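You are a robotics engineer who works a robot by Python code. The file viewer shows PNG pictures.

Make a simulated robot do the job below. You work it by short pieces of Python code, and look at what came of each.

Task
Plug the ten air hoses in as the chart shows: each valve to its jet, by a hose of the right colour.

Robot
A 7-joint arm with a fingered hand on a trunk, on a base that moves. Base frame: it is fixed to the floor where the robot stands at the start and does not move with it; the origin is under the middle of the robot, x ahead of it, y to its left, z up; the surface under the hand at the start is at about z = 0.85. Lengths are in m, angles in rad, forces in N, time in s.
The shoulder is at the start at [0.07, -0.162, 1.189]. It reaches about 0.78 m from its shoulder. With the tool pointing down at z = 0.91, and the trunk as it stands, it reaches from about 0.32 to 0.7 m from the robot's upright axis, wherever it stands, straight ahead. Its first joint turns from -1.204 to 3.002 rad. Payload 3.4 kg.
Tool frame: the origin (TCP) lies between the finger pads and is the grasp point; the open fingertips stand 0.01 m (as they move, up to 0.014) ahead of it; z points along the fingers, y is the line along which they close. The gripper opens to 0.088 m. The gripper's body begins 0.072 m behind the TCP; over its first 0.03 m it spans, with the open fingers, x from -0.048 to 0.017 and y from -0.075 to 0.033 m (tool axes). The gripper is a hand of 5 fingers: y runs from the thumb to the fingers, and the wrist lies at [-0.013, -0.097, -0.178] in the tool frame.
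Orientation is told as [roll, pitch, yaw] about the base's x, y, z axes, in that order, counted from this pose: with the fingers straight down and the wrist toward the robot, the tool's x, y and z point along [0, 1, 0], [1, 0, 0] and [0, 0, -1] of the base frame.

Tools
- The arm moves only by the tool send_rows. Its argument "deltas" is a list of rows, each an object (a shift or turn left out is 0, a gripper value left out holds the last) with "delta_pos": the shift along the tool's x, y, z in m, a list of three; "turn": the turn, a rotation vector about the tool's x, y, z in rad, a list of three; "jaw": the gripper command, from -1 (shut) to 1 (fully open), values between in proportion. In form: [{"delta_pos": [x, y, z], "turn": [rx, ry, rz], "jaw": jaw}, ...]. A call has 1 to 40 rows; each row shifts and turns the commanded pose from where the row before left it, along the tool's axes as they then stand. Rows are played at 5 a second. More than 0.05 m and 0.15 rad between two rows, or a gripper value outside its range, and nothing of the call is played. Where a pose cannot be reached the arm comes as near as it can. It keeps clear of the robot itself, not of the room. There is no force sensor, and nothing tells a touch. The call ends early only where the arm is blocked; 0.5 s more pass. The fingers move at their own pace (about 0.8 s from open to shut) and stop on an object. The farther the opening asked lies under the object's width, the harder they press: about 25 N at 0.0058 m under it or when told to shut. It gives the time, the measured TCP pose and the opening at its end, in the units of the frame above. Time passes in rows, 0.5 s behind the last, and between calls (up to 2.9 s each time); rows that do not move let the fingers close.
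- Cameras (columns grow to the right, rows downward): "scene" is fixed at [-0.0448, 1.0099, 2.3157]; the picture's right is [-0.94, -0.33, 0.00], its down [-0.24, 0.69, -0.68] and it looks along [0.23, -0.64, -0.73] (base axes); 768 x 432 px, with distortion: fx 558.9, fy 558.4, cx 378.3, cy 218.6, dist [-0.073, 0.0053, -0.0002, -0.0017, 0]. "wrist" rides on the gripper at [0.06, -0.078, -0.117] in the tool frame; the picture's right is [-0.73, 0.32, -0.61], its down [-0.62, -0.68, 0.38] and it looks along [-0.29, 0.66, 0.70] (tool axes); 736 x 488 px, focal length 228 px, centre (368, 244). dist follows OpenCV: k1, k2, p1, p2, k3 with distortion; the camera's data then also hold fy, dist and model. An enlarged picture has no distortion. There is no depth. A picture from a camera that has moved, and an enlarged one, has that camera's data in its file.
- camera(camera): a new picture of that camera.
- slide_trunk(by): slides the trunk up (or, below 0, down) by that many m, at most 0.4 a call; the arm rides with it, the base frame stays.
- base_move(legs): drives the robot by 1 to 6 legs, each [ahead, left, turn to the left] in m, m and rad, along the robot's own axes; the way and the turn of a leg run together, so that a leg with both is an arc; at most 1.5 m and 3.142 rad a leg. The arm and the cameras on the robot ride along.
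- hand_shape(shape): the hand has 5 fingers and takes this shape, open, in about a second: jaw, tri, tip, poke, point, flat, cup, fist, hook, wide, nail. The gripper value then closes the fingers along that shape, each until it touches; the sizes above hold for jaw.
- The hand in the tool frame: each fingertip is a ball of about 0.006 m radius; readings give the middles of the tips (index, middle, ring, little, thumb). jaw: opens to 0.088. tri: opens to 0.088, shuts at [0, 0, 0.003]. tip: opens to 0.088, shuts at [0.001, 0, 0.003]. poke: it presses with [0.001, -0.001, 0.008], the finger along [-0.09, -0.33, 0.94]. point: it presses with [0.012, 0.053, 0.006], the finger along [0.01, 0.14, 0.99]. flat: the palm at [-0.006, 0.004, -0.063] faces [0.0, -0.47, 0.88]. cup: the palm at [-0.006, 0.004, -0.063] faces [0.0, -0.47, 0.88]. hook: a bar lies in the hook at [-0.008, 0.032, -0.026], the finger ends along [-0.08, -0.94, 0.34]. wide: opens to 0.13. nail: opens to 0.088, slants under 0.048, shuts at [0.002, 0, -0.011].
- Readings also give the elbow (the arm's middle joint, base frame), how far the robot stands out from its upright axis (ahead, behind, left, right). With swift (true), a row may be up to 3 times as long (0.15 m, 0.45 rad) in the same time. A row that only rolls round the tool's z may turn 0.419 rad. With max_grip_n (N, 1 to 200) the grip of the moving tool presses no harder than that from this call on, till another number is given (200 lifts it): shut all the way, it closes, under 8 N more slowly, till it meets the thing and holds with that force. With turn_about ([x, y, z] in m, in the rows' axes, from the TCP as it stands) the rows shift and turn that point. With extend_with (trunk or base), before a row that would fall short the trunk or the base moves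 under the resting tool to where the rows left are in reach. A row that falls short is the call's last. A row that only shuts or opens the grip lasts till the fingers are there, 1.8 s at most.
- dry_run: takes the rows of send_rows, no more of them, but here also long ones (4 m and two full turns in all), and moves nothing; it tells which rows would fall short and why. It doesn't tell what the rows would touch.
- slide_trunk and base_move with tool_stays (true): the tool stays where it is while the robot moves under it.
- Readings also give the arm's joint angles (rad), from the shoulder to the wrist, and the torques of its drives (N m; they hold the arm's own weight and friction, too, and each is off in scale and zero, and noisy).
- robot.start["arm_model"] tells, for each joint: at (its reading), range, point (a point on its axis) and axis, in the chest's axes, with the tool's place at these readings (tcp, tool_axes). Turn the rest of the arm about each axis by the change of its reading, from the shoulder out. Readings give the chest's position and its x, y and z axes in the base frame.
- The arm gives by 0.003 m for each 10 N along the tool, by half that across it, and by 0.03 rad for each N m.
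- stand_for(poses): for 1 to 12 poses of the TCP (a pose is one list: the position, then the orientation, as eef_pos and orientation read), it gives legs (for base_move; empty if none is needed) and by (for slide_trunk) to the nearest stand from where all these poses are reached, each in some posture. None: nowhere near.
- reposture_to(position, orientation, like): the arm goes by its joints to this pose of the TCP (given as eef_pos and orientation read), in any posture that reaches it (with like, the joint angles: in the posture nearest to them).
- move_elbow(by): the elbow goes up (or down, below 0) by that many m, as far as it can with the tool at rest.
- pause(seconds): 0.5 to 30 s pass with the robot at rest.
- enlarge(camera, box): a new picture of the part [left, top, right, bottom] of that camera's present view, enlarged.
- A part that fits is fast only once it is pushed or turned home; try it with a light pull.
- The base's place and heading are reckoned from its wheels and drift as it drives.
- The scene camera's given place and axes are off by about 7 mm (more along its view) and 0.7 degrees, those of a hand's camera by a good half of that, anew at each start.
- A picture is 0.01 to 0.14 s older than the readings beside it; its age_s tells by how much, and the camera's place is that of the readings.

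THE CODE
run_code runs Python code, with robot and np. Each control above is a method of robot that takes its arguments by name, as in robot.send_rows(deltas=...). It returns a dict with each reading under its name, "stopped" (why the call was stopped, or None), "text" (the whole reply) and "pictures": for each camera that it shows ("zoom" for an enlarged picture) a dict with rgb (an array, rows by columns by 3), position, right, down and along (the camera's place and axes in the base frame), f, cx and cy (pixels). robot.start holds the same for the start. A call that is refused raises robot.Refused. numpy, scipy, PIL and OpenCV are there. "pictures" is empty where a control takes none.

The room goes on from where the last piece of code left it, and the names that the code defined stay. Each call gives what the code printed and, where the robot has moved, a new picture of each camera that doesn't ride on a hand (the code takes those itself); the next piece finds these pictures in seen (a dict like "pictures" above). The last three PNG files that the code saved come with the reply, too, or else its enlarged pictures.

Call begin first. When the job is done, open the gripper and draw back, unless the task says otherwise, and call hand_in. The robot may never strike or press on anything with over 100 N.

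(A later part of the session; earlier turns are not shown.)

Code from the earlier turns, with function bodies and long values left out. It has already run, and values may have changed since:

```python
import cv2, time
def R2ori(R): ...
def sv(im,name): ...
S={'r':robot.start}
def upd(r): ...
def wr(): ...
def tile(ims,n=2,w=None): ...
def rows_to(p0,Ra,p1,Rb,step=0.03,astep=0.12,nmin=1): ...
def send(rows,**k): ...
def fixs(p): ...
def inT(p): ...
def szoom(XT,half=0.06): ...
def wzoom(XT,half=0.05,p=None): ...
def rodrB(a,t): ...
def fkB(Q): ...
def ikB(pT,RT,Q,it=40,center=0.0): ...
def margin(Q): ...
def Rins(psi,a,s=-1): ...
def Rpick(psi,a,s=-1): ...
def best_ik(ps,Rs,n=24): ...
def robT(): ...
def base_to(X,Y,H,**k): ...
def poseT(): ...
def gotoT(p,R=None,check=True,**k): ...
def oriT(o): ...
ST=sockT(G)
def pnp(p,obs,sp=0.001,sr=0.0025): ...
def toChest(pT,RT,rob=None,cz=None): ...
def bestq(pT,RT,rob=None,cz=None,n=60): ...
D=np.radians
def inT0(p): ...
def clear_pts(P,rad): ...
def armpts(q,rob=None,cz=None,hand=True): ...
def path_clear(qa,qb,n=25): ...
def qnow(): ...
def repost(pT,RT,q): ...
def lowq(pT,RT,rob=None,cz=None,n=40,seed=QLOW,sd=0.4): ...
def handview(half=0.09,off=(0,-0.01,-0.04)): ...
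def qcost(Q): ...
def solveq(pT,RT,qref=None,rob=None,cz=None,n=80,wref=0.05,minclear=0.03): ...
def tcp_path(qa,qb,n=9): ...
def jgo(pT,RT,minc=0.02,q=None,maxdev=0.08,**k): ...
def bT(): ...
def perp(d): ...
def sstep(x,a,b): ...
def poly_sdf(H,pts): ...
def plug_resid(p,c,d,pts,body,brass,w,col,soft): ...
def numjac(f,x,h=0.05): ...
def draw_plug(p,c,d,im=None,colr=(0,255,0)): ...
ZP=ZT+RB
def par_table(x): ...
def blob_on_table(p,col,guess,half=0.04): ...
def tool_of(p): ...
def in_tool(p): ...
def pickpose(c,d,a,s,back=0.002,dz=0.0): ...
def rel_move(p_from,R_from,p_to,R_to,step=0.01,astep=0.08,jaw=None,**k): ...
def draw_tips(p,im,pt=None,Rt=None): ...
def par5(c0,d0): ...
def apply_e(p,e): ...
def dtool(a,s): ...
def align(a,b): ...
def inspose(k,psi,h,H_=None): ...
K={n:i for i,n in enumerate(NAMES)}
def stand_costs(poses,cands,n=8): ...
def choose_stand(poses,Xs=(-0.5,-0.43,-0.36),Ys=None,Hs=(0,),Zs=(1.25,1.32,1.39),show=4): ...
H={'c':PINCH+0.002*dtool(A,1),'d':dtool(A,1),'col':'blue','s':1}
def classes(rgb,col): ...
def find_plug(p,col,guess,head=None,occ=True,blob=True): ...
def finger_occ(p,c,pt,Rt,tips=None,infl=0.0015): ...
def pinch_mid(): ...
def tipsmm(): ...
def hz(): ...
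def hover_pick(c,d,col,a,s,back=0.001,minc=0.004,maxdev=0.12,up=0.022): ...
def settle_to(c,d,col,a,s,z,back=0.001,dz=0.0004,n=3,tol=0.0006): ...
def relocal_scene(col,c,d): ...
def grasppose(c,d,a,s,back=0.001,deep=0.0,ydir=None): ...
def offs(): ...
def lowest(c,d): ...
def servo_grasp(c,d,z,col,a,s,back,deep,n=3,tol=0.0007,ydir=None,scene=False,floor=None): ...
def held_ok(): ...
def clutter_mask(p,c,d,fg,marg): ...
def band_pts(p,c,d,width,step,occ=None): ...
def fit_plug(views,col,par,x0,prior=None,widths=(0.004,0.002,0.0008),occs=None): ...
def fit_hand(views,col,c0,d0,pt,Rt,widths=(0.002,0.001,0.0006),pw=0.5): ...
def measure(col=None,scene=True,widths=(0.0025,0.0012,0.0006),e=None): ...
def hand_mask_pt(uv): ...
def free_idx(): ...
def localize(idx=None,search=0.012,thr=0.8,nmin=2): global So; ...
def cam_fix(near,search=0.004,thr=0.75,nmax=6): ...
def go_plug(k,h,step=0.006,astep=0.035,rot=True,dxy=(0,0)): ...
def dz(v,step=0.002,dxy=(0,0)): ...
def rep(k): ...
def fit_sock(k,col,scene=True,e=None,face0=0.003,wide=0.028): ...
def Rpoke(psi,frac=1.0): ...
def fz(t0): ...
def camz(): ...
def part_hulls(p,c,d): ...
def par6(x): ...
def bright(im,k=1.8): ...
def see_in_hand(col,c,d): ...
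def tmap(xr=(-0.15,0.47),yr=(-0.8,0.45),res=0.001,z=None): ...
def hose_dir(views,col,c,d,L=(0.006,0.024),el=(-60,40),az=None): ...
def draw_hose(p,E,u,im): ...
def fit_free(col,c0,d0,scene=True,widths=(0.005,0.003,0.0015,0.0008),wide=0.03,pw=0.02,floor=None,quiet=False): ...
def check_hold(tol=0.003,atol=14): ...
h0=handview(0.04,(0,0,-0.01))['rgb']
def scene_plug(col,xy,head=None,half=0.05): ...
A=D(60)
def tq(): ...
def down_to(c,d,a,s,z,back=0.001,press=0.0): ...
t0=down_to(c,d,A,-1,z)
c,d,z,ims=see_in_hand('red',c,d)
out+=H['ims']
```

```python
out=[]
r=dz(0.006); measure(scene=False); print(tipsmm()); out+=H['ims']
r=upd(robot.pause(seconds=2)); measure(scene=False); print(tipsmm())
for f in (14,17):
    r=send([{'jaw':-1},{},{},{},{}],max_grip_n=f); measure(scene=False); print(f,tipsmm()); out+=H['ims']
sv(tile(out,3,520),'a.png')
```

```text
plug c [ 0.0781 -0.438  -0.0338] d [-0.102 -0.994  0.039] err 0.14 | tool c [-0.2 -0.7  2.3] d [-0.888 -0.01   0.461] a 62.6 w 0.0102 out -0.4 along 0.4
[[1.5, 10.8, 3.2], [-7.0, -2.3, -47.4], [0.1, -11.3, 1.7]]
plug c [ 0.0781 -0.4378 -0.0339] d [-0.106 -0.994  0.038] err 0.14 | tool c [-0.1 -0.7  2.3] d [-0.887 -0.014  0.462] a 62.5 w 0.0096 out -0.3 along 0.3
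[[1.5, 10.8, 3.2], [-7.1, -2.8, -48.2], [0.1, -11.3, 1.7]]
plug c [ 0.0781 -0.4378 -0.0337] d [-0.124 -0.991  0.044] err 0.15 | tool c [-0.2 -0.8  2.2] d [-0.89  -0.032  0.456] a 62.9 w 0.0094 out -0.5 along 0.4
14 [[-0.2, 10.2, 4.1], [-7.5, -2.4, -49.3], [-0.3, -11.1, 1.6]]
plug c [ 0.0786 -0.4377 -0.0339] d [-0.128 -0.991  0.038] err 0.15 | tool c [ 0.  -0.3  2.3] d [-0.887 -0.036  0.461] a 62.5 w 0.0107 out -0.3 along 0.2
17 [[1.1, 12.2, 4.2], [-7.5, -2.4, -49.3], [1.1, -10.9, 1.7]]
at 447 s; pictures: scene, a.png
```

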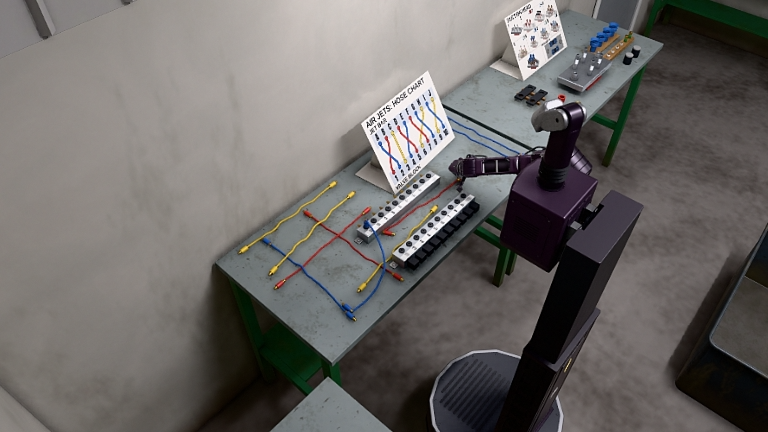

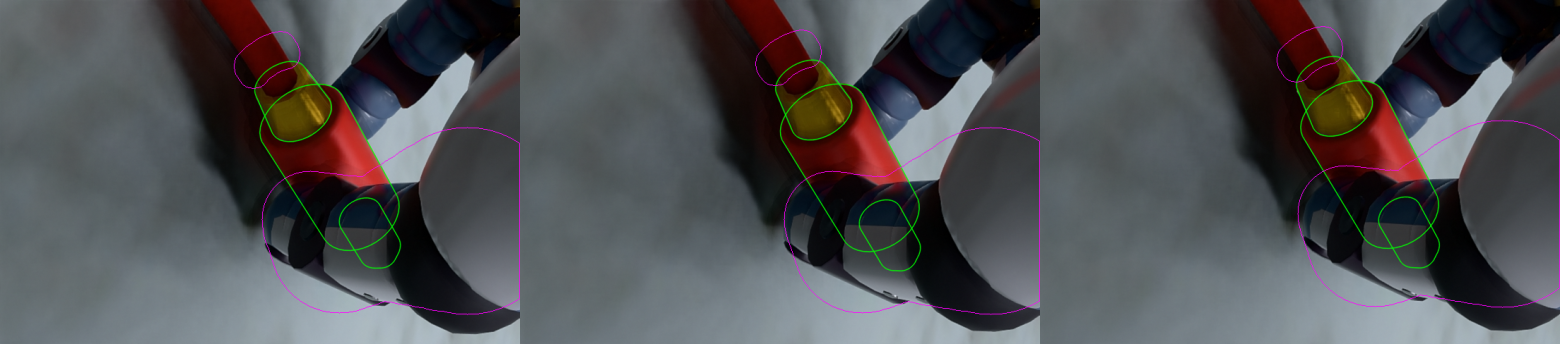

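```python
out=[]; pt,Rt=poseT(); psi=R2ori(Rt)[2]; a0=-30
try:
    for k in range(1,7):
        r=gotoT(pt+[0,0.004*k,0.012*k],Rins(psi,D(a0+15*k),-1),step=0.004,astep=0.035); assert r is not None
        measure(scene=False); print('   ',a0+15*k,tipsmm()); out+=H['ims']; check_hold(0.0022)
finally: sv(tile(out,3,400),'a.png'); sv(tile([handview(0.05,(0,0,-0.01))['rgb'],szoom([0.08,-0.25,0.0],0.17)['rgb']],2,650),'b.png')
```

```text
plug c [ 0.0791 -0.4346 -0.0224] d [-0.135 -0.981 -0.141] err 0.15 | tool c [-0.3  0.3  3. ] d [-0.917 -0.045  0.396] a 66.6 w 0.0107 out 0.2 along 0.8
    -15 [[1.1, 12.2, 4.2], [-7.5, -2.4, -49.3], [1.1, -10.9, 1.7]]
plug c [ 0.0821 -0.4301 -0.0126] d [-0.141 -0.931 -0.336] err 0.16 | tool c [-0.5  0.4  3.1] d [-0.941 -0.052  0.335] a 70.4 w 0.0107 out 0.3 along 1.0
    0 [[1.1, 12.2, 4.2], [-7.5, -2.4, -49.3], [1.1, -10.9, 1.7]]
plug c [ 0.0799 -0.4248  0.0003] d [-0.124 -0.87  -0.478] err 0.16 | tool c [-0.5  0.6  3.1] d [-0.971 -0.048  0.236] a 76.4 w 0.0108 out 0.4 along 0.9
    15 [[1.1, 12.2, 4.2], [-7.5, -2.4, -49.3], [1.1, -10.9, 1.7]]
plug c [ 0.0813 -0.4204  0.0144] d [-0.075 -0.763 -0.643] err 0.19 | tool c [-1.2  0.7  3. ] d [-0.984 -0.012  0.176] a 79.8 w 0.0108 out 0.2 along 1.5
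    30 [[1.1, 12.2, 4.2], [-7.5, -2.4, -49.3], [-1.1, -11.0, 1.7]]
plug c [ 0.0792 -0.4143  0.0257] d [-0.151 -0.603 -0.783] err 0.18 | tool c [-0.3  0.9  3.2] d [-0.989 -0.094  0.118] a 83.2 w 0.0106 out 0.7 along 0.6
    45 [[1.1, 12.2, 4.2], [-7.5, -2.4, -49.3], [1.9, -10.1, 1.8]]
NO: would fall short: row 3 (row 3: the arm is stretched; short by 0.003 m and 0.07 rad; the last pose is in reach with the trunk moved by -0.15 m; with extend_with the robot looks for a place from which the rows are in reach)
fingertips at the last pose, as now bent (base frame): [[0.209, -0.549, 0.934], [0.172, -0.585, 0.953], [0.165, -0.594, 0.944], [0.16, -0.602, 0.937], [0.188, -0.539, 0.935]]
Traceback (most recent call last):
  File "code93", line 5, in <module>
    r=gotoT(pt+[0,0.004*k,0.012*k],Rins(psi,D(a0+15*k),-1),step=0.004,astep=0.035); assert r is not None
                                                                                           ^^^^^^^^^^^^^
AssertionError
at 460 s; pictures: scene, a.png, b.png
```

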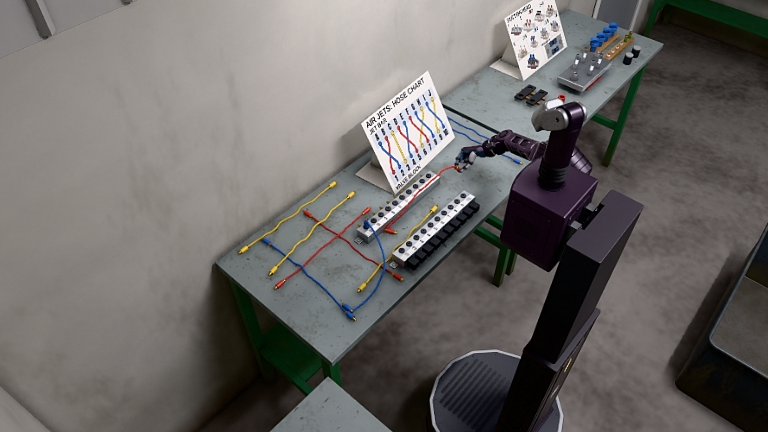

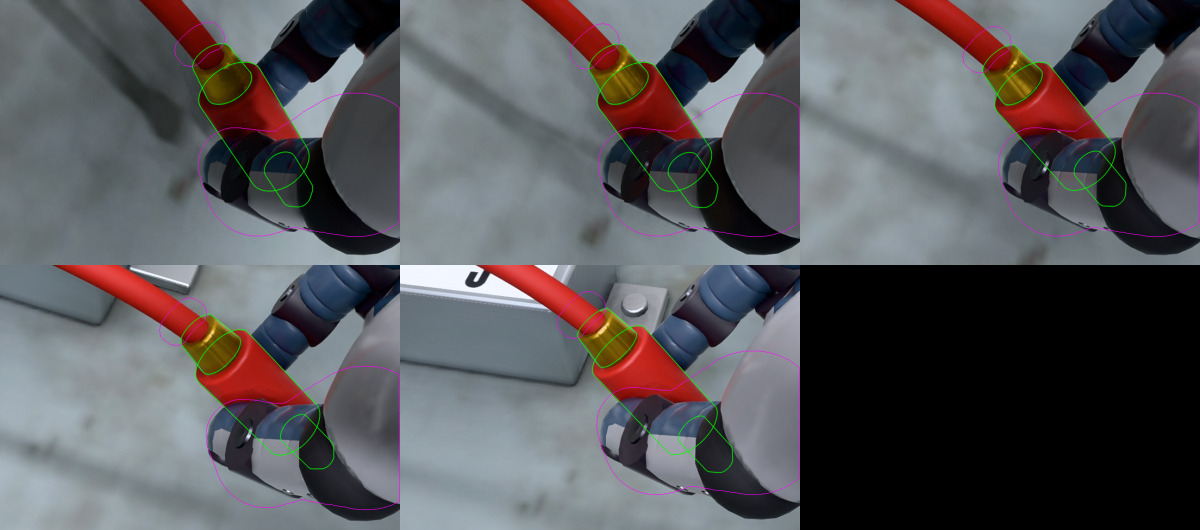

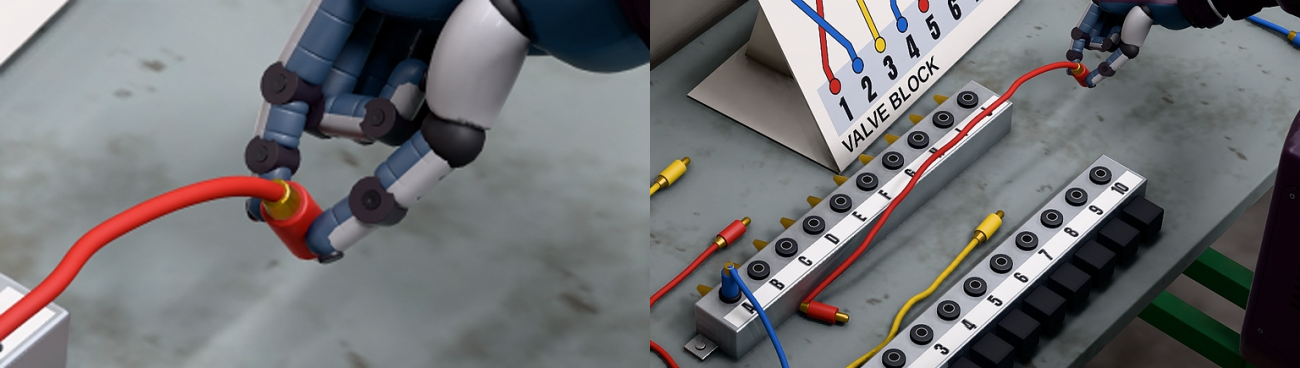

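```python
out=[]
measure(scene=False); bT()
for k in range(2):
    r=upd(robot.pause(seconds=4)); measure(scene=False); out+=H['ims']
r=dz(0.01,step=0.002); measure(scene=False); r=dz(-0.01,step=0.002); measure(scene=False); out+=H['ims']; bT()
sv(tile(out,3,400),'a.png')
```

```text
plug c [ 0.079  -0.4142  0.0255] d [-0.148 -0.604 -0.783] err 0.17 | tool c [-0.3  0.9  3.2] d [-0.989 -0.09   0.119] a 83.2 w 0.0106 out 0.6 along 0.6
t 459.1 T [ 0.0781 -0.4166  0.0273] ori [ 0.785  0.001 -0.094] w 0.0106 q [ 0.54  0.79 -0.48  0.65  2.09 -0.94 -0.61] cz 1.3373 
plug c [ 0.0795 -0.4146  0.0249] d [-0.134 -0.63  -0.765] err 0.16 | tool c [-0.9  1.3  3.4] d [-0.993 -0.073  0.088] a 84.9 w 0.0086 out 0.8 along 1.1
plug c [ 0.0794 -0.4151  0.0245] d [-0.088 -0.653 -0.753] err 0.17 | tool c [-1.4  1.3  3.4] d [-0.997 -0.026  0.067] a 86.2 w 0.0087 out 0.7 along 1.7
plug c [ 0.0788 -0.4154  0.0338] d [-0.089 -0.666 -0.74 ] err 0.17 | tool c [-1.1  1.2  3.6] d [-0.998 -0.025  0.049] a 87.2 w 0.0078 out 1.0 along 1.4
plug c [ 0.0804 -0.4141  0.0251] d [-0.088 -0.671 -0.736] err 0.16 | tool c [-1.2  1.2  3.7] d [-0.999 -0.024  0.042] a 87.6 w 0.0077 out 1.1 along 1.5
t 472.3 T [ 0.0796 -0.4151  0.0284] ori [ 0.785  0.001 -0.095] w 0.0077 q [ 0.54  0.78 -0.48  0.65  2.08 -0.94 -0.61] cz 1.3373
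at 473 s; pictures: scene, a.png
```

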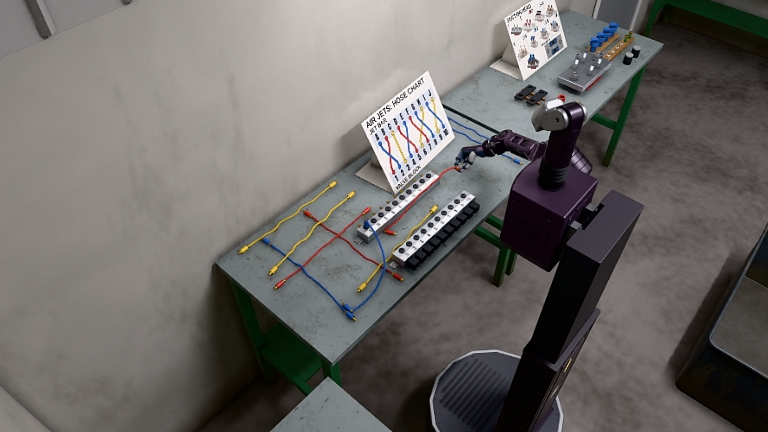

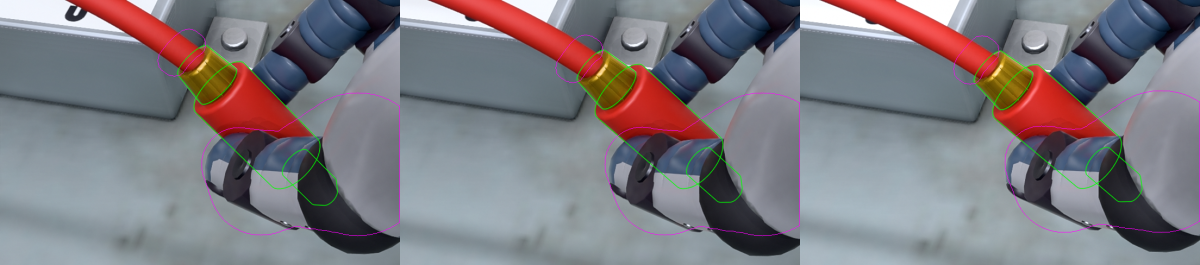

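```python
out=[]
try:
    for y,psi,zz in ((-0.32,-15,0.045),(-0.23,-25,0.055)):
        r=gotoT([0.10,y,zz],Rins(D(psi),D(50),-1),step=0.005,astep=0.03); assert r is not None
        measure(scene=False); bT(); out+=H['ims']; check_hold(0.0025)
finally: sv(tile(out+[szoom([0.08,-0.1,0.03],0.17)['rgb']],3,520),'a.png')
```

```text
plug c [ 0.0982 -0.3204  0.0426] d [-0.207 -0.652 -0.729] err 0.18 | tool c [-0.7  1.   3.2] d [-0.998 -0.03  -0.055] a 93.1 w 0.0095 out 0.8 along 1.0
t 478.0 T [ 0.0979 -0.3217  0.0451] ori [ 0.875  0.001 -0.264] w 0.0095 q [ 0.38  0.86 -0.64  1.22  1.96 -0.43 -0.06] cz 1.335 
plug c [ 0.101  -0.2296  0.0523] d [-0.314 -0.666 -0.677] err 0.16 | tool c [-1.1  0.8  3.4] d [-0.992 -0.003 -0.127] a 97.3 w 0.0083 out 1.1 along 1.3
t 483.4 T [ 0.1    -0.2294  0.0551] ori [ 0.871 -0.002 -0.439] w 0.0083 q [ 0.23  0.68 -0.5   1.58  0.63 -0.45  1.2 ] cz 1.3351
at 483 s; pictures: scene, a.png
```

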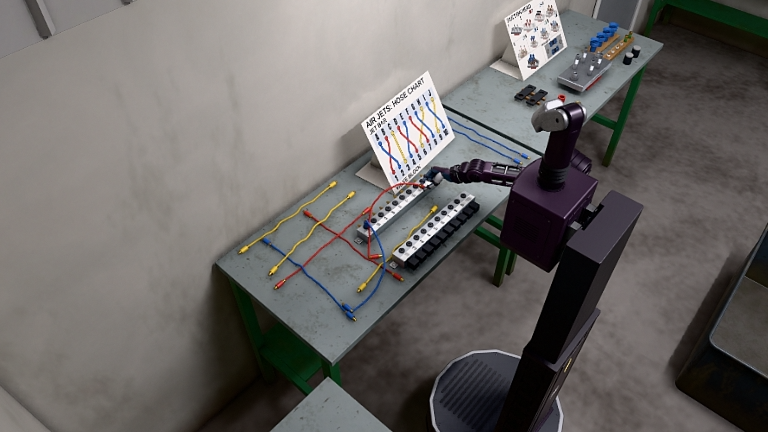

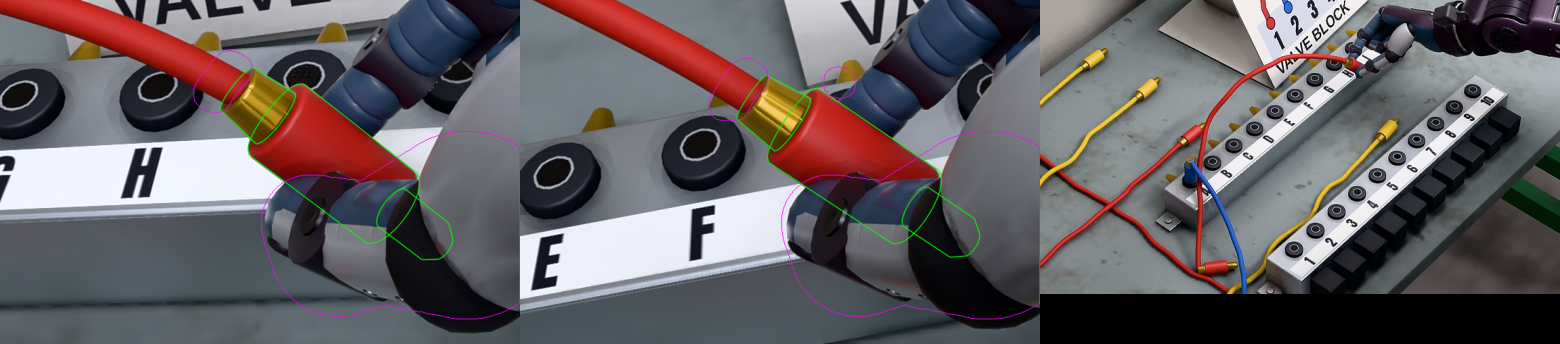

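```python
out=[]
try:
    r=upd(robot.base_move(legs=[[0.0,0.12,0.0]],tool_stays=True)); print(robT(),r['stopped'])
    for x,y,psi,zz in ((0.13,-0.13,-35,0.055),(0.165,-0.03,-40,0.05)):
        r=gotoT([x,y,zz],Rins(D(psi),D(55),-1),step=0.006,astep=0.03); assert r is not None
        measure(scene=False); bT(); out+=H['ims']; check_hold(0.0025)
    p=localize()
finally: sv(tile(out+[szoom([0.1,0.02,0.03],0.15)['rgb'],wr()['rgb']],2,650),'a.png')
```

```text
[-0.4522  0.0319  0.0089] None
plug c [ 0.1303 -0.1288  0.0534] d [-0.395 -0.49  -0.777] err 0.14 | tool c [-0.8  0.9  3.6] d [-0.997 -0.044 -0.067] a 93.8 w 0.0084 out 1.1 along 1.0
t 490.0 T [ 0.128  -0.1299  0.0557] ori [ 0.958  0.001 -0.611] w 0.0084 q [ 0.21  0.45 -0.33  1.52  0.37 -0.5   1.31] cz 1.3343 
plug c [ 0.1681 -0.0285  0.0474] d [-0.462 -0.488 -0.741] err 0.11 | tool c [-0.6  0.4  2.8] d [-0.991 -0.043 -0.126] a 97.2 w 0.0084 out 0.4 along 0.8
t 494.1 T [ 0.1679 -0.0286  0.0515] ori [ 0.961 -0.001 -0.693] w 0.0084 q [ 0.3   0.05 -0.24  1.36 -0.04 -0.55  1.35] cz 1.3333 
localized ['H', 'I', 'J'] res 0.02 shift [-1.4  3.6 -2.4] turn [-3.7 -0.3 -1.5]
at 494 s; pictures: scene, a.png
```

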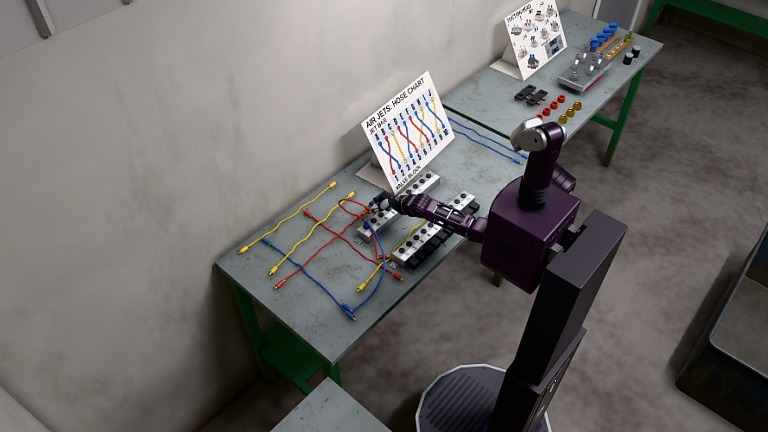

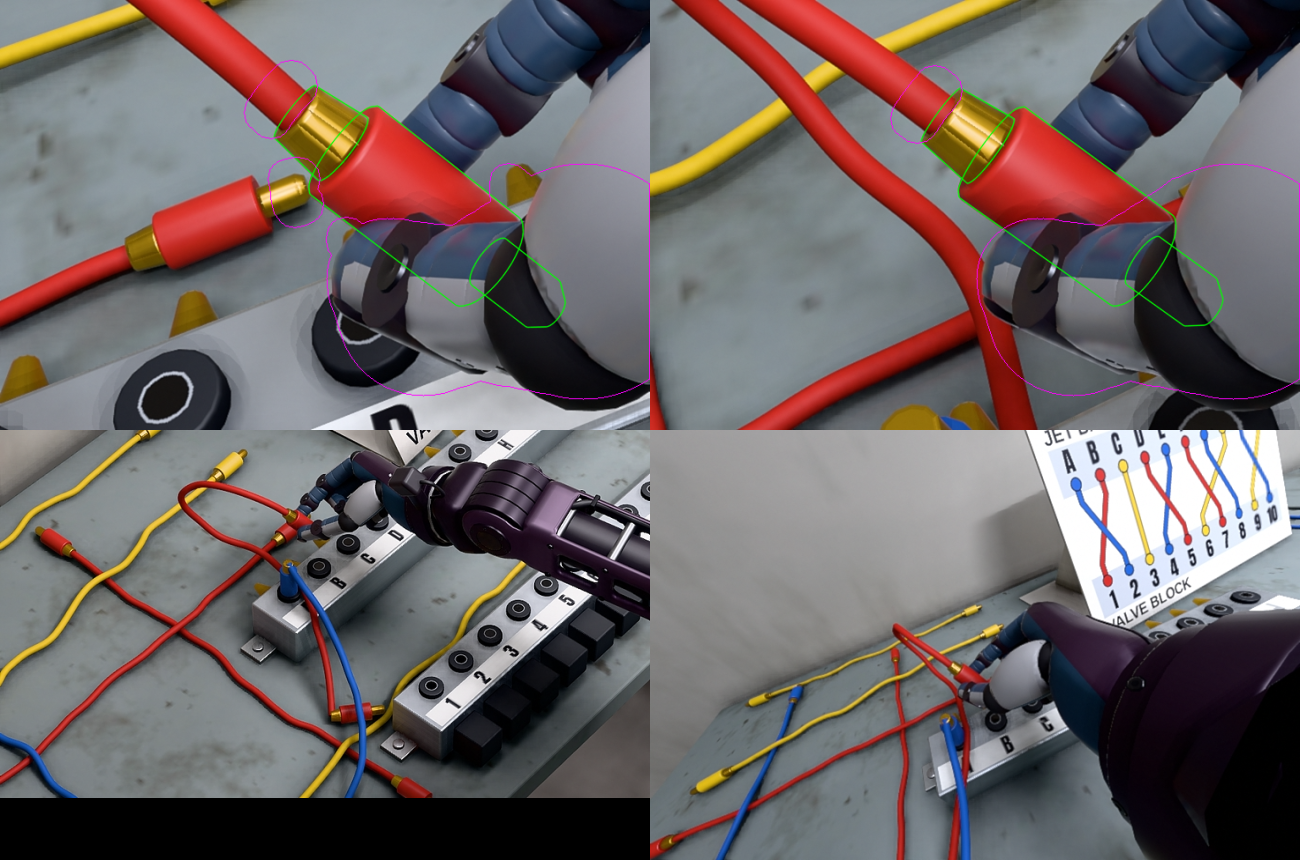

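```python
def hand_mask_pt(uv):
    poly=[[736,200],[560,230],[450,200],[400,245],[370,290],[400,315],[450,300],[510,375],[535,488],[736,488]]
    return cv2.pointPolygonTest(np.array(poly,np.float32),(float(uv[0]),float(uv[1])),False)>=0
def tipmove(k,h,step=0.004,dxy=(0,0),R=None,astep=0.03):
    "bring the ball of the plug's tip to h over socket k, hand attitude R"
    pt,Rt=H['tool']; R=Rt if R is None else R; tip=H['c']+0.0215*H['d']
    return rel_move(pt,Rt,ST[k]+[dxy[0],dxy[1],h]-R@tip,R,step=step,astep=astep)
def rep(k):
    tp=H['cw']+0.0215*H['dw']-ST[k]
    print('   tip ball',(tp*1000).round(1),'tilt %.1f'%np.degrees(np.arccos(-H['dw'][2])),'gap %.1f'%((H['cw']+0.013*H['dw'])[2]*1000),'tips',(np.array(S['r']['fingertips'])[[0,4]]*1000).round(1).tolist())
k=K['B']; p=localize(idx=[11,12,13,17,18,19],search=0.007)
measure(e=cam_fix(ST[k])); rep(k); check_hold(0.0025)
r=tipmove(k,0.008); bT(); measure(e=cam_fix(ST[k])); rep(k)
sv(tile(H['ims'],2),'a.png')
```

```text
localized ['B', 'H', 'I', 'J'] res 0.01 shift [ 0.1 -0.3 -2.4] turn [-3.1 -0.3  0.4]
 cam fix ['B'] [ 0.6 -0.1  0.3 -0.1 -0.8 -0. ] res 0.00
plug c [ 0.1707 -0.0317  0.0476] d [-0.447 -0.482 -0.754] err 0.18 | tool c [-0.5  0.6  3.1] d [-0.994 -0.035 -0.108] a 96.2 w 0.0084 out 0.7 along 0.7
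   tip ball [ 2.2 -4.4 31.4] tilt 41.1 gap 37.8 tips [[0.0, 12.1, 4.3], [-0.1, -11.7, 1.9]]
t 496.0 T [ 0.1661 -0.0271  0.027 ] ori [ 0.961 -0.003 -0.694] w 0.0084 q [ 0.29  0.03 -0.22  1.27 -0.07 -0.46  1.35] cz 1.3333 
 no sockets seen
plug c [ 0.167  -0.0262  0.0249] d [-0.398 -0.487 -0.777] err 0.36 | tool c [0.2 1.1 3.7] d [-0.998  0.004 -0.07 ] a 94.0 w 0.0084 out 1.2 along 0.0
   tip ball [-0.5  1.1  8.2] tilt 39.0 gap 14.8 tips [[0.0, 12.1, 4.3], [-0.1, -11.7, 1.9]]
at 496 s; pictures: scene, a.png
```

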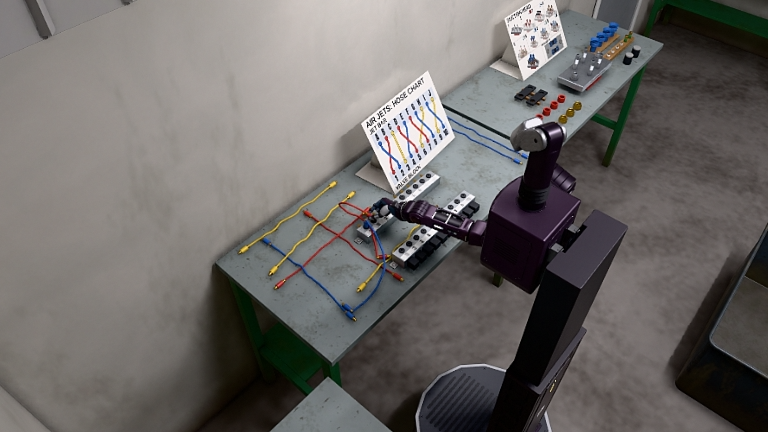

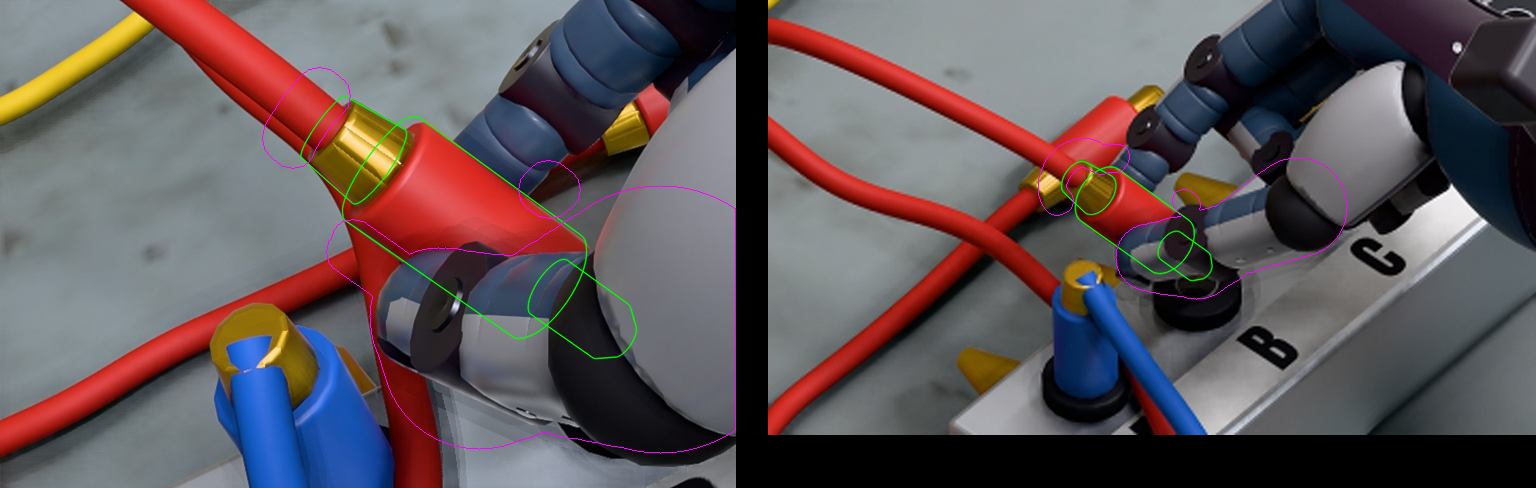

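```python
t0=tq(); out=[]
r=dz(-0.0092,step=0.002,dxy=(0.0,-0.0008)); measure(); rep(k); print('F %.1f'%fz(t0)); out+=H['ims']
hd=-H['dw'][:2]/np.linalg.norm(H['dw'][:2]); th0=np.arccos(-H['dw'][2]); L=0.0225
pos=lambda t,L: np.r_[hd*L*np.sin(t),L*np.cos(t)]
cur=pos(th0,L)
try:
    for t_,L_ in ((th0*0.62,0.0218),(th0*0.3,0.0208),(0,0.0195)):
        nx=pos(t_,L_); pt,Rt=poseT(); r=send([{'delta_pos':(Rt.T@(nx-cur)/4).tolist()}]*4); cur=nx
        measure(); rep(k); print('F %.1f'%fz(t0)); out+=H['ims']; check_hold(0.003)
        if np.linalg.norm((H['cw']+0.0215*H['dw']-ST[k])[:2])>0.004: print('tip not in the hole'); break
finally: sv(tile(out,4,400),'a.png')
```

```text
plug c [ 0.167  -0.0269  0.0156] d [-0.495 -0.524 -0.693] err 0.37 | tool c [1.7 0.3 2.7] d [-0.98  -0.046 -0.192] a 101.1 w 0.0095 out -0.1 along -1.5
   tip ball [-2.6 -0.4  0.7] tilt 46.1 gap 6.6 tips [[1.2, 10.7, 4.2], [1.3, -10.4, 2.3]]
F 1.2
plug c [ 0.1638 -0.0308  0.0207] d [-0.419 -0.486 -0.767] err 0.19 | tool c [0.9 0.5 2.5] d [-0.996 -0.013 -0.087] a 95.0 w 0.0102 out -0.0 along -0.6
   tip ball [-4.2 -3.5  4.2] tilt 39.9 gap 10.7 tips [[1.2, 10.7, 4.2], [-0.2, -10.2, 1.9]]
F 3.4
tip not in the hole
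at 499 s; pictures: scene, a.png
```

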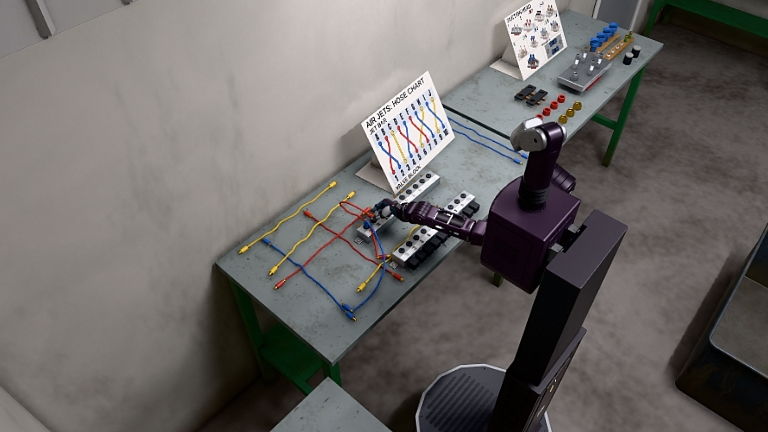

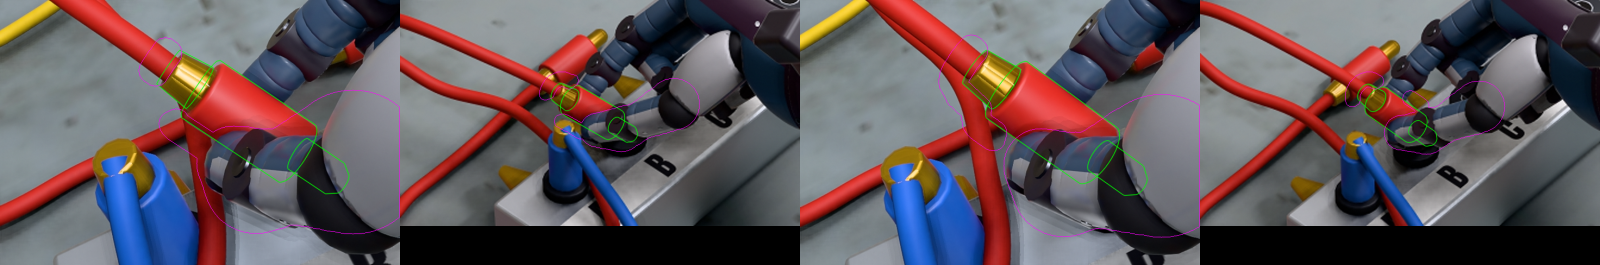

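```python
import inspect, time
print({k:(v if k not in('ims',) else '...') for k,v in H.items()})
print(poseT())
print(S['r']['text'])
```

```text
{'c': array([0.0009, 0.0005, 0.0025]), 'd': array([-0.9961, -0.0127, -0.0868]), 'col': 'red', 's': -1, 'ims': '...', 'tool': (array([ 0.1618, -0.0325,  0.0214]), array([[ 0.3653,  0.7684,  0.5254],
       [ 0.4408, -0.6399,  0.6294],
       [ 0.8199,  0.0017, -0.5725]])), 'cw': array([ 0.1638, -0.0308,  0.0207]), 'dw': array([-0.4193, -0.4856, -0.7671]), 'err': 0.19041178523173452, 'views': [{'position': array([ 0.0542, -0.0278,  0.1411]), 'right': array([-0.3347, -0.9083, -0.2509]), 'down': array([-0.5477,  0.4042, -0.7326]), 'along': array([ 0.7668, -0.1077, -0.6327]), 'f': 1366.9, 'cx': 496.7, 'cy': -4.3, 'age_s': 0.019, 'rgb': array([[[143, 155, 160],
        [142, 155, 160],
        [141, 153, 159],
        ...,
        [  2,  15,  30],
        [  2,  14,  30],
        [  2,  13,  30]],

       [[142, 155, 160],
        [142, 154, 160],
        [142, 153, 159],
        ...,
        [  2,  14,  29],
        [  0,  12,  27],
        [  1,  13,  28]],

       [[142, 156, 161],
        [143, 155, 161],
        [144, 155, 161],
        ...,
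        [  2,  12,  28],
        [  2,  13,  28],
        [  0,  11,  25]],

       ...,

       [[126, 135, 137],
        [127, 136, 139],
        [127, 135, 139],
        ...,
        [133, 135, 138],
        [135, 137, 141],
        [136, 139, 142]],

       [[128, 138, 141],
        [128, 137, 141],
        [128, 137, 141],
        ...,
        [134, 136, 139],
        [134, 136, 140],
        [135, 138, 142]],

       [[124, 135, 138],
        [126, 136, 140],
        [129, 139, 143],
        ...,
        [133, 136, 138],
        [134, 138, 140],
        [138, 142, 146]]], shape=(488, 736, 3), dtype=uint8), 'fixed': True, 'ign': array([[0, 0, 0, ..., 0, 0, 0],
       [0, 0, 0, ..., 0, 0, 0],
       [0, 0, 0, ..., 0, 0, 0],
       ...,
       [0, 0, 0, ..., 0, 0, 0],
       [0, 0, 0, ..., 0, 0, 0],
       [0, 0, 0, ..., 0, 0, 0]], shape=(488, 736), dtype=uint8)}, {'position': array([-0.7376,  0.907 ,  1.4037]), 'right': array([-0.7426, -0.6696, -0.0119]), 'down': array([-0.4839,  0.5488, -0.6816]), 'along': array([ 0.463 , -0.5004, -0.7316]), 'f': 8246.2, 'cx': 484.4, 'cy': 255.9, 'age_s': 0.032, 'rgb': array([[[147,  72,  70],
        [139,  72,  71],
        [126,  72,  70],
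        ...,
        [ 65,  66,  72],
        [ 79,  81,  86],
        [ 84,  86,  92]],

       [[163,  65,  59],
        [157,  65,  60],
        [147,  63,  59],
        ...,
        [ 64,  64,  70],
        [ 73,  74,  80],
        [ 77,  79,  86]],

       [[185,  53,  44],
        [181,  52,  44],
        [176,  52,  45],
        ...,
        [ 62,  63,  69],
        [ 63,  65,  71],
        [ 65,  66,  73]],

       ...,

       [[ 77,  79,  82],
        [ 78,  81,  84],
        [ 80,  83,  86],
        ...,
        [104, 109, 111],
        [105, 110, 113],
        [106, 111, 113]],

       [[ 78,  80,  83],
        [ 78,  80,  83],
        [ 79,  81,  84],
        ...,
        [102, 107, 110],
        [104, 109, 111],
        [106, 111, 112]],

       [[ 78,  80,  83],
        [ 78,  80,  83],
        [ 80,  82,  85],
        ...,
        [103, 107, 111],
        [104, 109, 112],
        [105, 110, 111]]], shape=(435, 768, 3), dtype=uint8), 'fixed': True, 'ign': array([[0, 0, 0, ..., 0, 0, 0],
       [0, 0, 0, ..., 0, 0, 0],
       [0, 0, 0, ..., 0, 0, 0],
       ...,
       [0, 0, 0, ..., 0, 0, 0],
       [0, 0, 0, ..., 0, 0, 0],
       [0, 0, 0, ..., 0, 0, 0]], shape=(435, 768), dtype=uint8)}]}
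(array([ 0.1612, -0.0315,  0.0211]), array([[ 0.3657,  0.7679,  0.5259],
       [ 0.4397, -0.6406,  0.6296],
       [ 0.8203,  0.001 , -0.5719]]))
time_s: 499.1
eef_pos: [0.4241, -0.2271, 0.9165]
orientation: [0.962, -0.001, -1.109]
grip_width: 0.0102
shape: tip
fingertips: [[0.0012, 0.0107, 0.0042], [-0.0075, -0.0024, -0.0493], [-0.021, -0.0033, -0.0552], [-0.0316, -0.0051, -0.0604], [-0.0002, -0.0102, 0.0019]]
joint angles: [0.281, 0.047, -0.237, 1.271, -0.073, -0.445, 1.375]
joint torques: [7.09, 0.46, 0.45, 5.09, -0.03, 0.43, -0.11]
elbow: [-0.0119, -0.1548, 1.0466]
joints allow a turn about the tool's z of: [1.396, -1.396]
trunk travel left (down, up): [-0.821, 0.119]
robot x, y, heading: [-0.1117, 0.0744, -0.406]
stands out: [0.632, 0.261, 0.261, 0.261]
chest position: [-0.1104, 0.0714, 1.3335]
chest axes: [[0.9185, -0.3954, -0.0005], [0.3954, 0.9185, 0.0009], [0.0001, -0.001, 1.0]]
at 499 s; pictures: none, as the robot has not moved
```

```python
a=handview()
b=szoom(poseT()[0],0.09)
print(type(a),type(b))
w=wr()
from PIL import Image
def im_of(x): return x['rgb'] if isinstance(x,dict) else x
sv(tile([im_of(a),im_of(b),im_of(w)],2),'a.png')
sv(tmap(),'b.png')
```

```text
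<class 'dict'> <class 'dict'>
at 499 s; pictures: a.png, b.png
```

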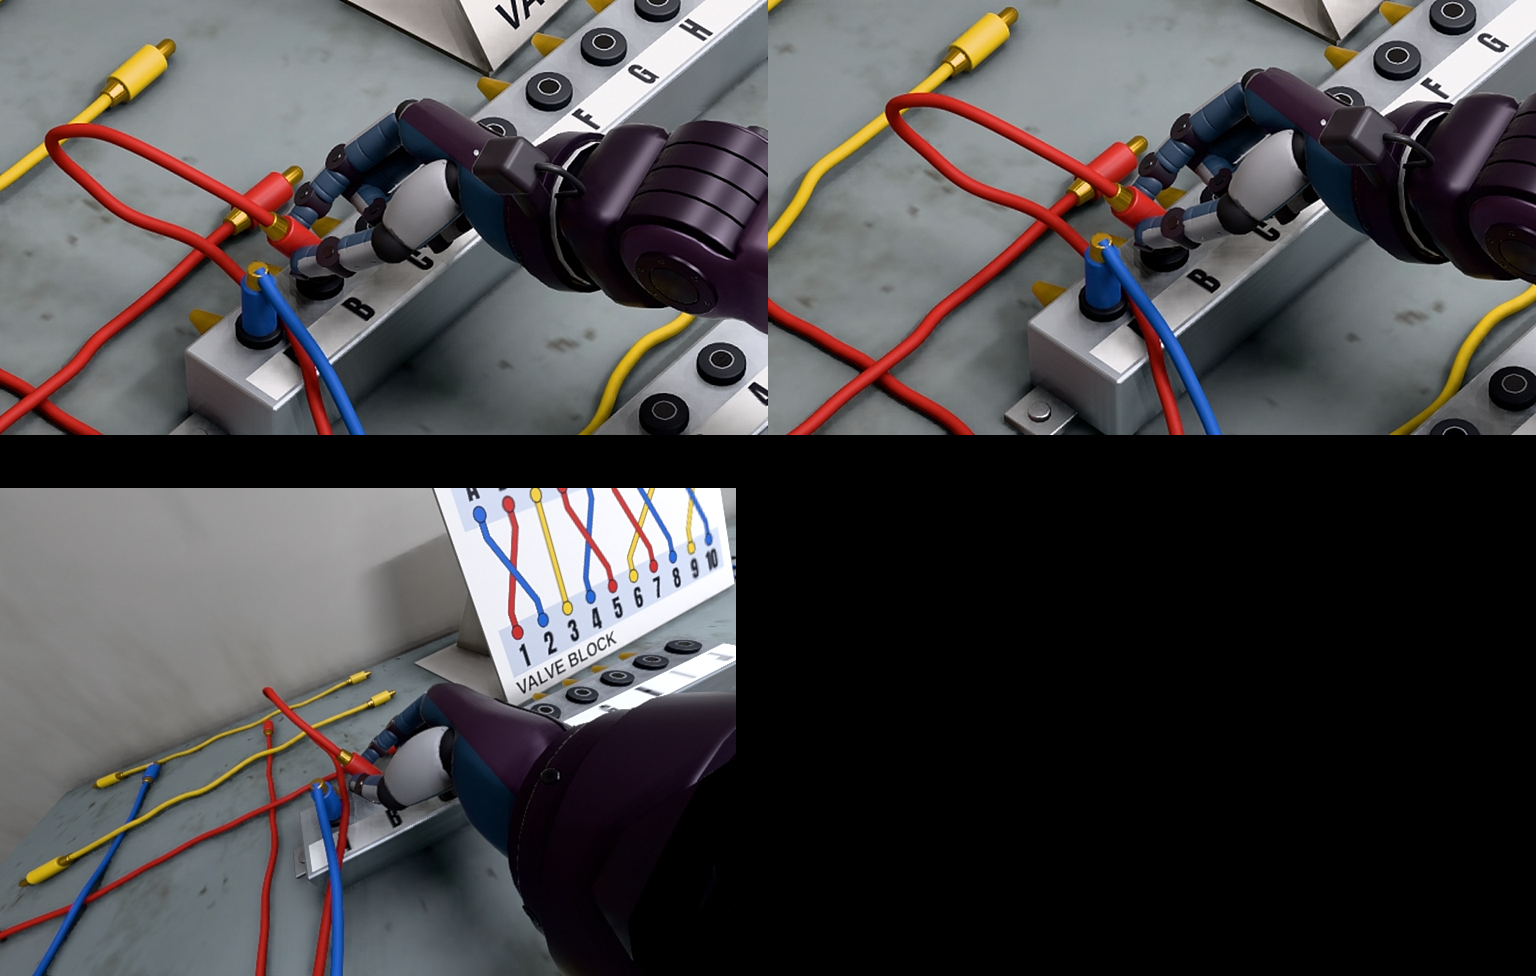

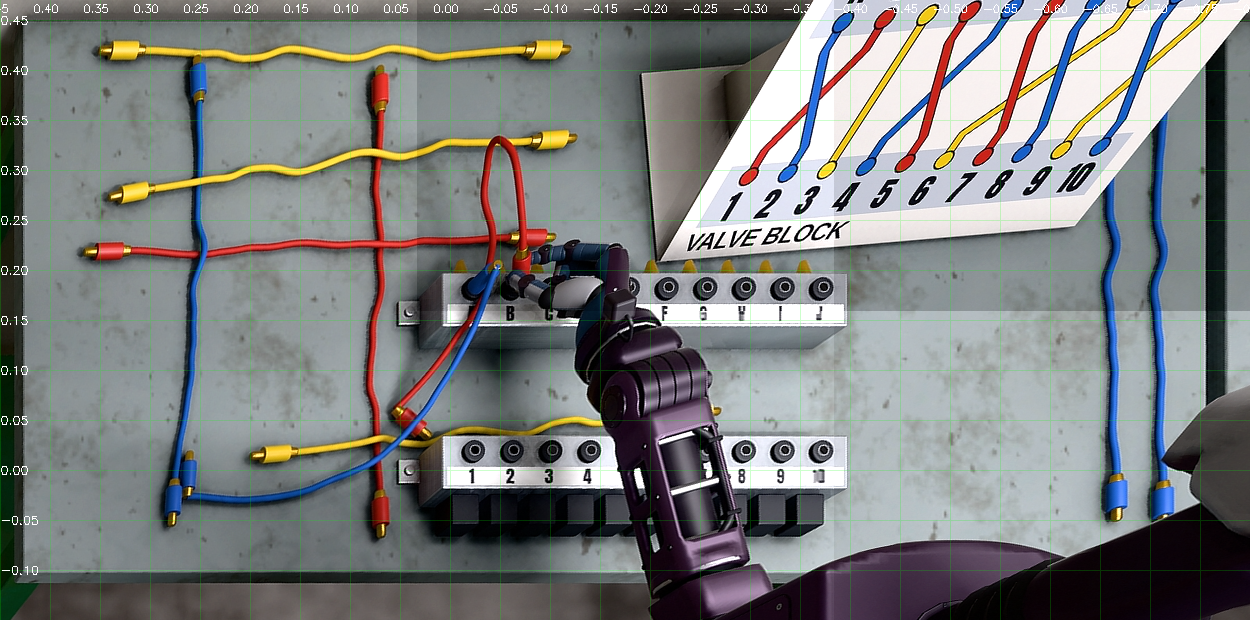

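```python
k=K['B']
measure(); rep(k); check_hold()
tipmove(k,0.005); measure(); rep(k); check_hold()
t0=tq()
tipmove(k,0.0,step=0.002); measure(); rep(k); print('fz',fz(t0))
sv(tile(H['ims'],2),'a.png')
```

```text
plug c [ 0.1638 -0.0308  0.0207] d [-0.419 -0.485 -0.767] err 0.19 | tool c [0.9 0.5 2.5] d [-0.996 -0.013 -0.087] a 95.0 w 0.0102 out -0.0 along -0.6
   tip ball [-4.2 -3.5  4.2] tilt 39.9 gap 10.7 tips [[1.2, 10.7, 4.2], [-0.2, -10.2, 1.9]]
plug c [ 0.1667 -0.0263  0.0225] d [-0.471 -0.519 -0.713] err 0.24 | tool c [ 1.4 -0.6  0.8] d [-0.986 -0.032 -0.166] a 99.5 w 0.0091 out -1.9 along -0.8
   tip ball [-2.3  0.3  7.2] tilt 44.5 gap 13.2 tips [[0.4, 11.0, 4.5], [-0.2, -10.2, 1.9]]
plug c [ 0.1697 -0.0267  0.0156] d [-0.602 -0.501 -0.622] err 0.37 | tool c [ 2.4 -0.1  1.8] d [-0.951 -0.142 -0.276] a 106.2 w 0.009 out -1.3 along -1.7
   tip ball [-2.1  0.3  2.3] tilt 51.6 gap 7.6 tips [[0.9, 11.1, 3.7], [1.4, -10.1, 2.2]]
fz 2.669947223786404
at 501 s; pictures: scene, a.png
```

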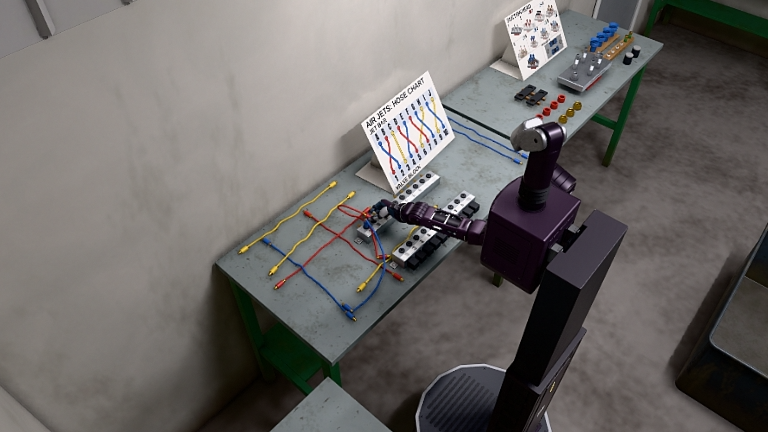

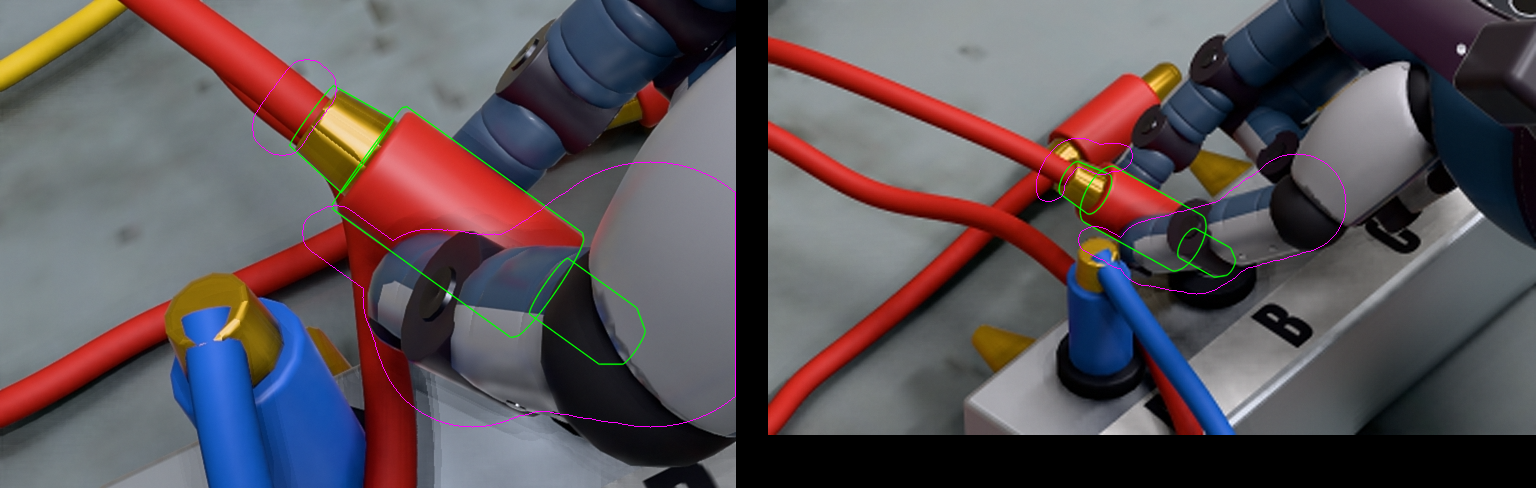

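```python
ims=[]
for i in range(3):
    v=ST[k][:2]-H['cw'][:2]; v=v/np.linalg.norm(v)*0.0025
    dz(0.0,dxy=v); measure(); rep(k); print('fz %.1f'%fz(t0)); ims+=H['ims']
    tp=H['cw']+0.0215*H['dw']-ST[k]
    if np.linalg.norm(tp[:2])>0.005: break
sv(tile(ims,2),'a.png')
```

```text
plug c [ 0.1703 -0.0283  0.0149] d [-0.58  -0.464 -0.67 ] err 0.20 | tool c [ 2.2 -0.2  1.6] d [-0.965 -0.151 -0.214] a 102.5 w 0.0099 out -1.3 along -1.7
   tip ball [-1.1 -0.6  0.5] tilt 47.9 gap 6.2 tips [[-0.1, 11.3, 4.4], [1.4, -10.1, 2.2]]
fz 4.4
plug c [ 0.1674 -0.0279  0.0176] d [-0.551 -0.42  -0.721] err 0.26 | tool c [2.6 0.3 1.7] d [-0.977 -0.156 -0.144] a 98.4 w 0.0082 out -1.2 along -2.2
   tip ball [-3.4  0.8  2.1] tilt 43.8 gap 8.3 tips [[-0.1, 11.3, 4.4], [2.4, -9.1, 1.7]]
fz 6.4
plug c [ 0.1667 -0.0287  0.0185] d [-0.516 -0.385 -0.765] err 0.26 | tool c [ 3.2 -0.   1.1] d [-0.985 -0.154 -0.081] a 94.7 w 0.0081 out -1.7 along -2.7
   tip ball [-3.4  0.7  2.1] tilt 40.1 gap 8.6 tips [[-0.1, 11.3, 4.4], [2.4, -9.1, 1.7]]
fz 9.9
at 503 s; pictures: scene, a.png
```

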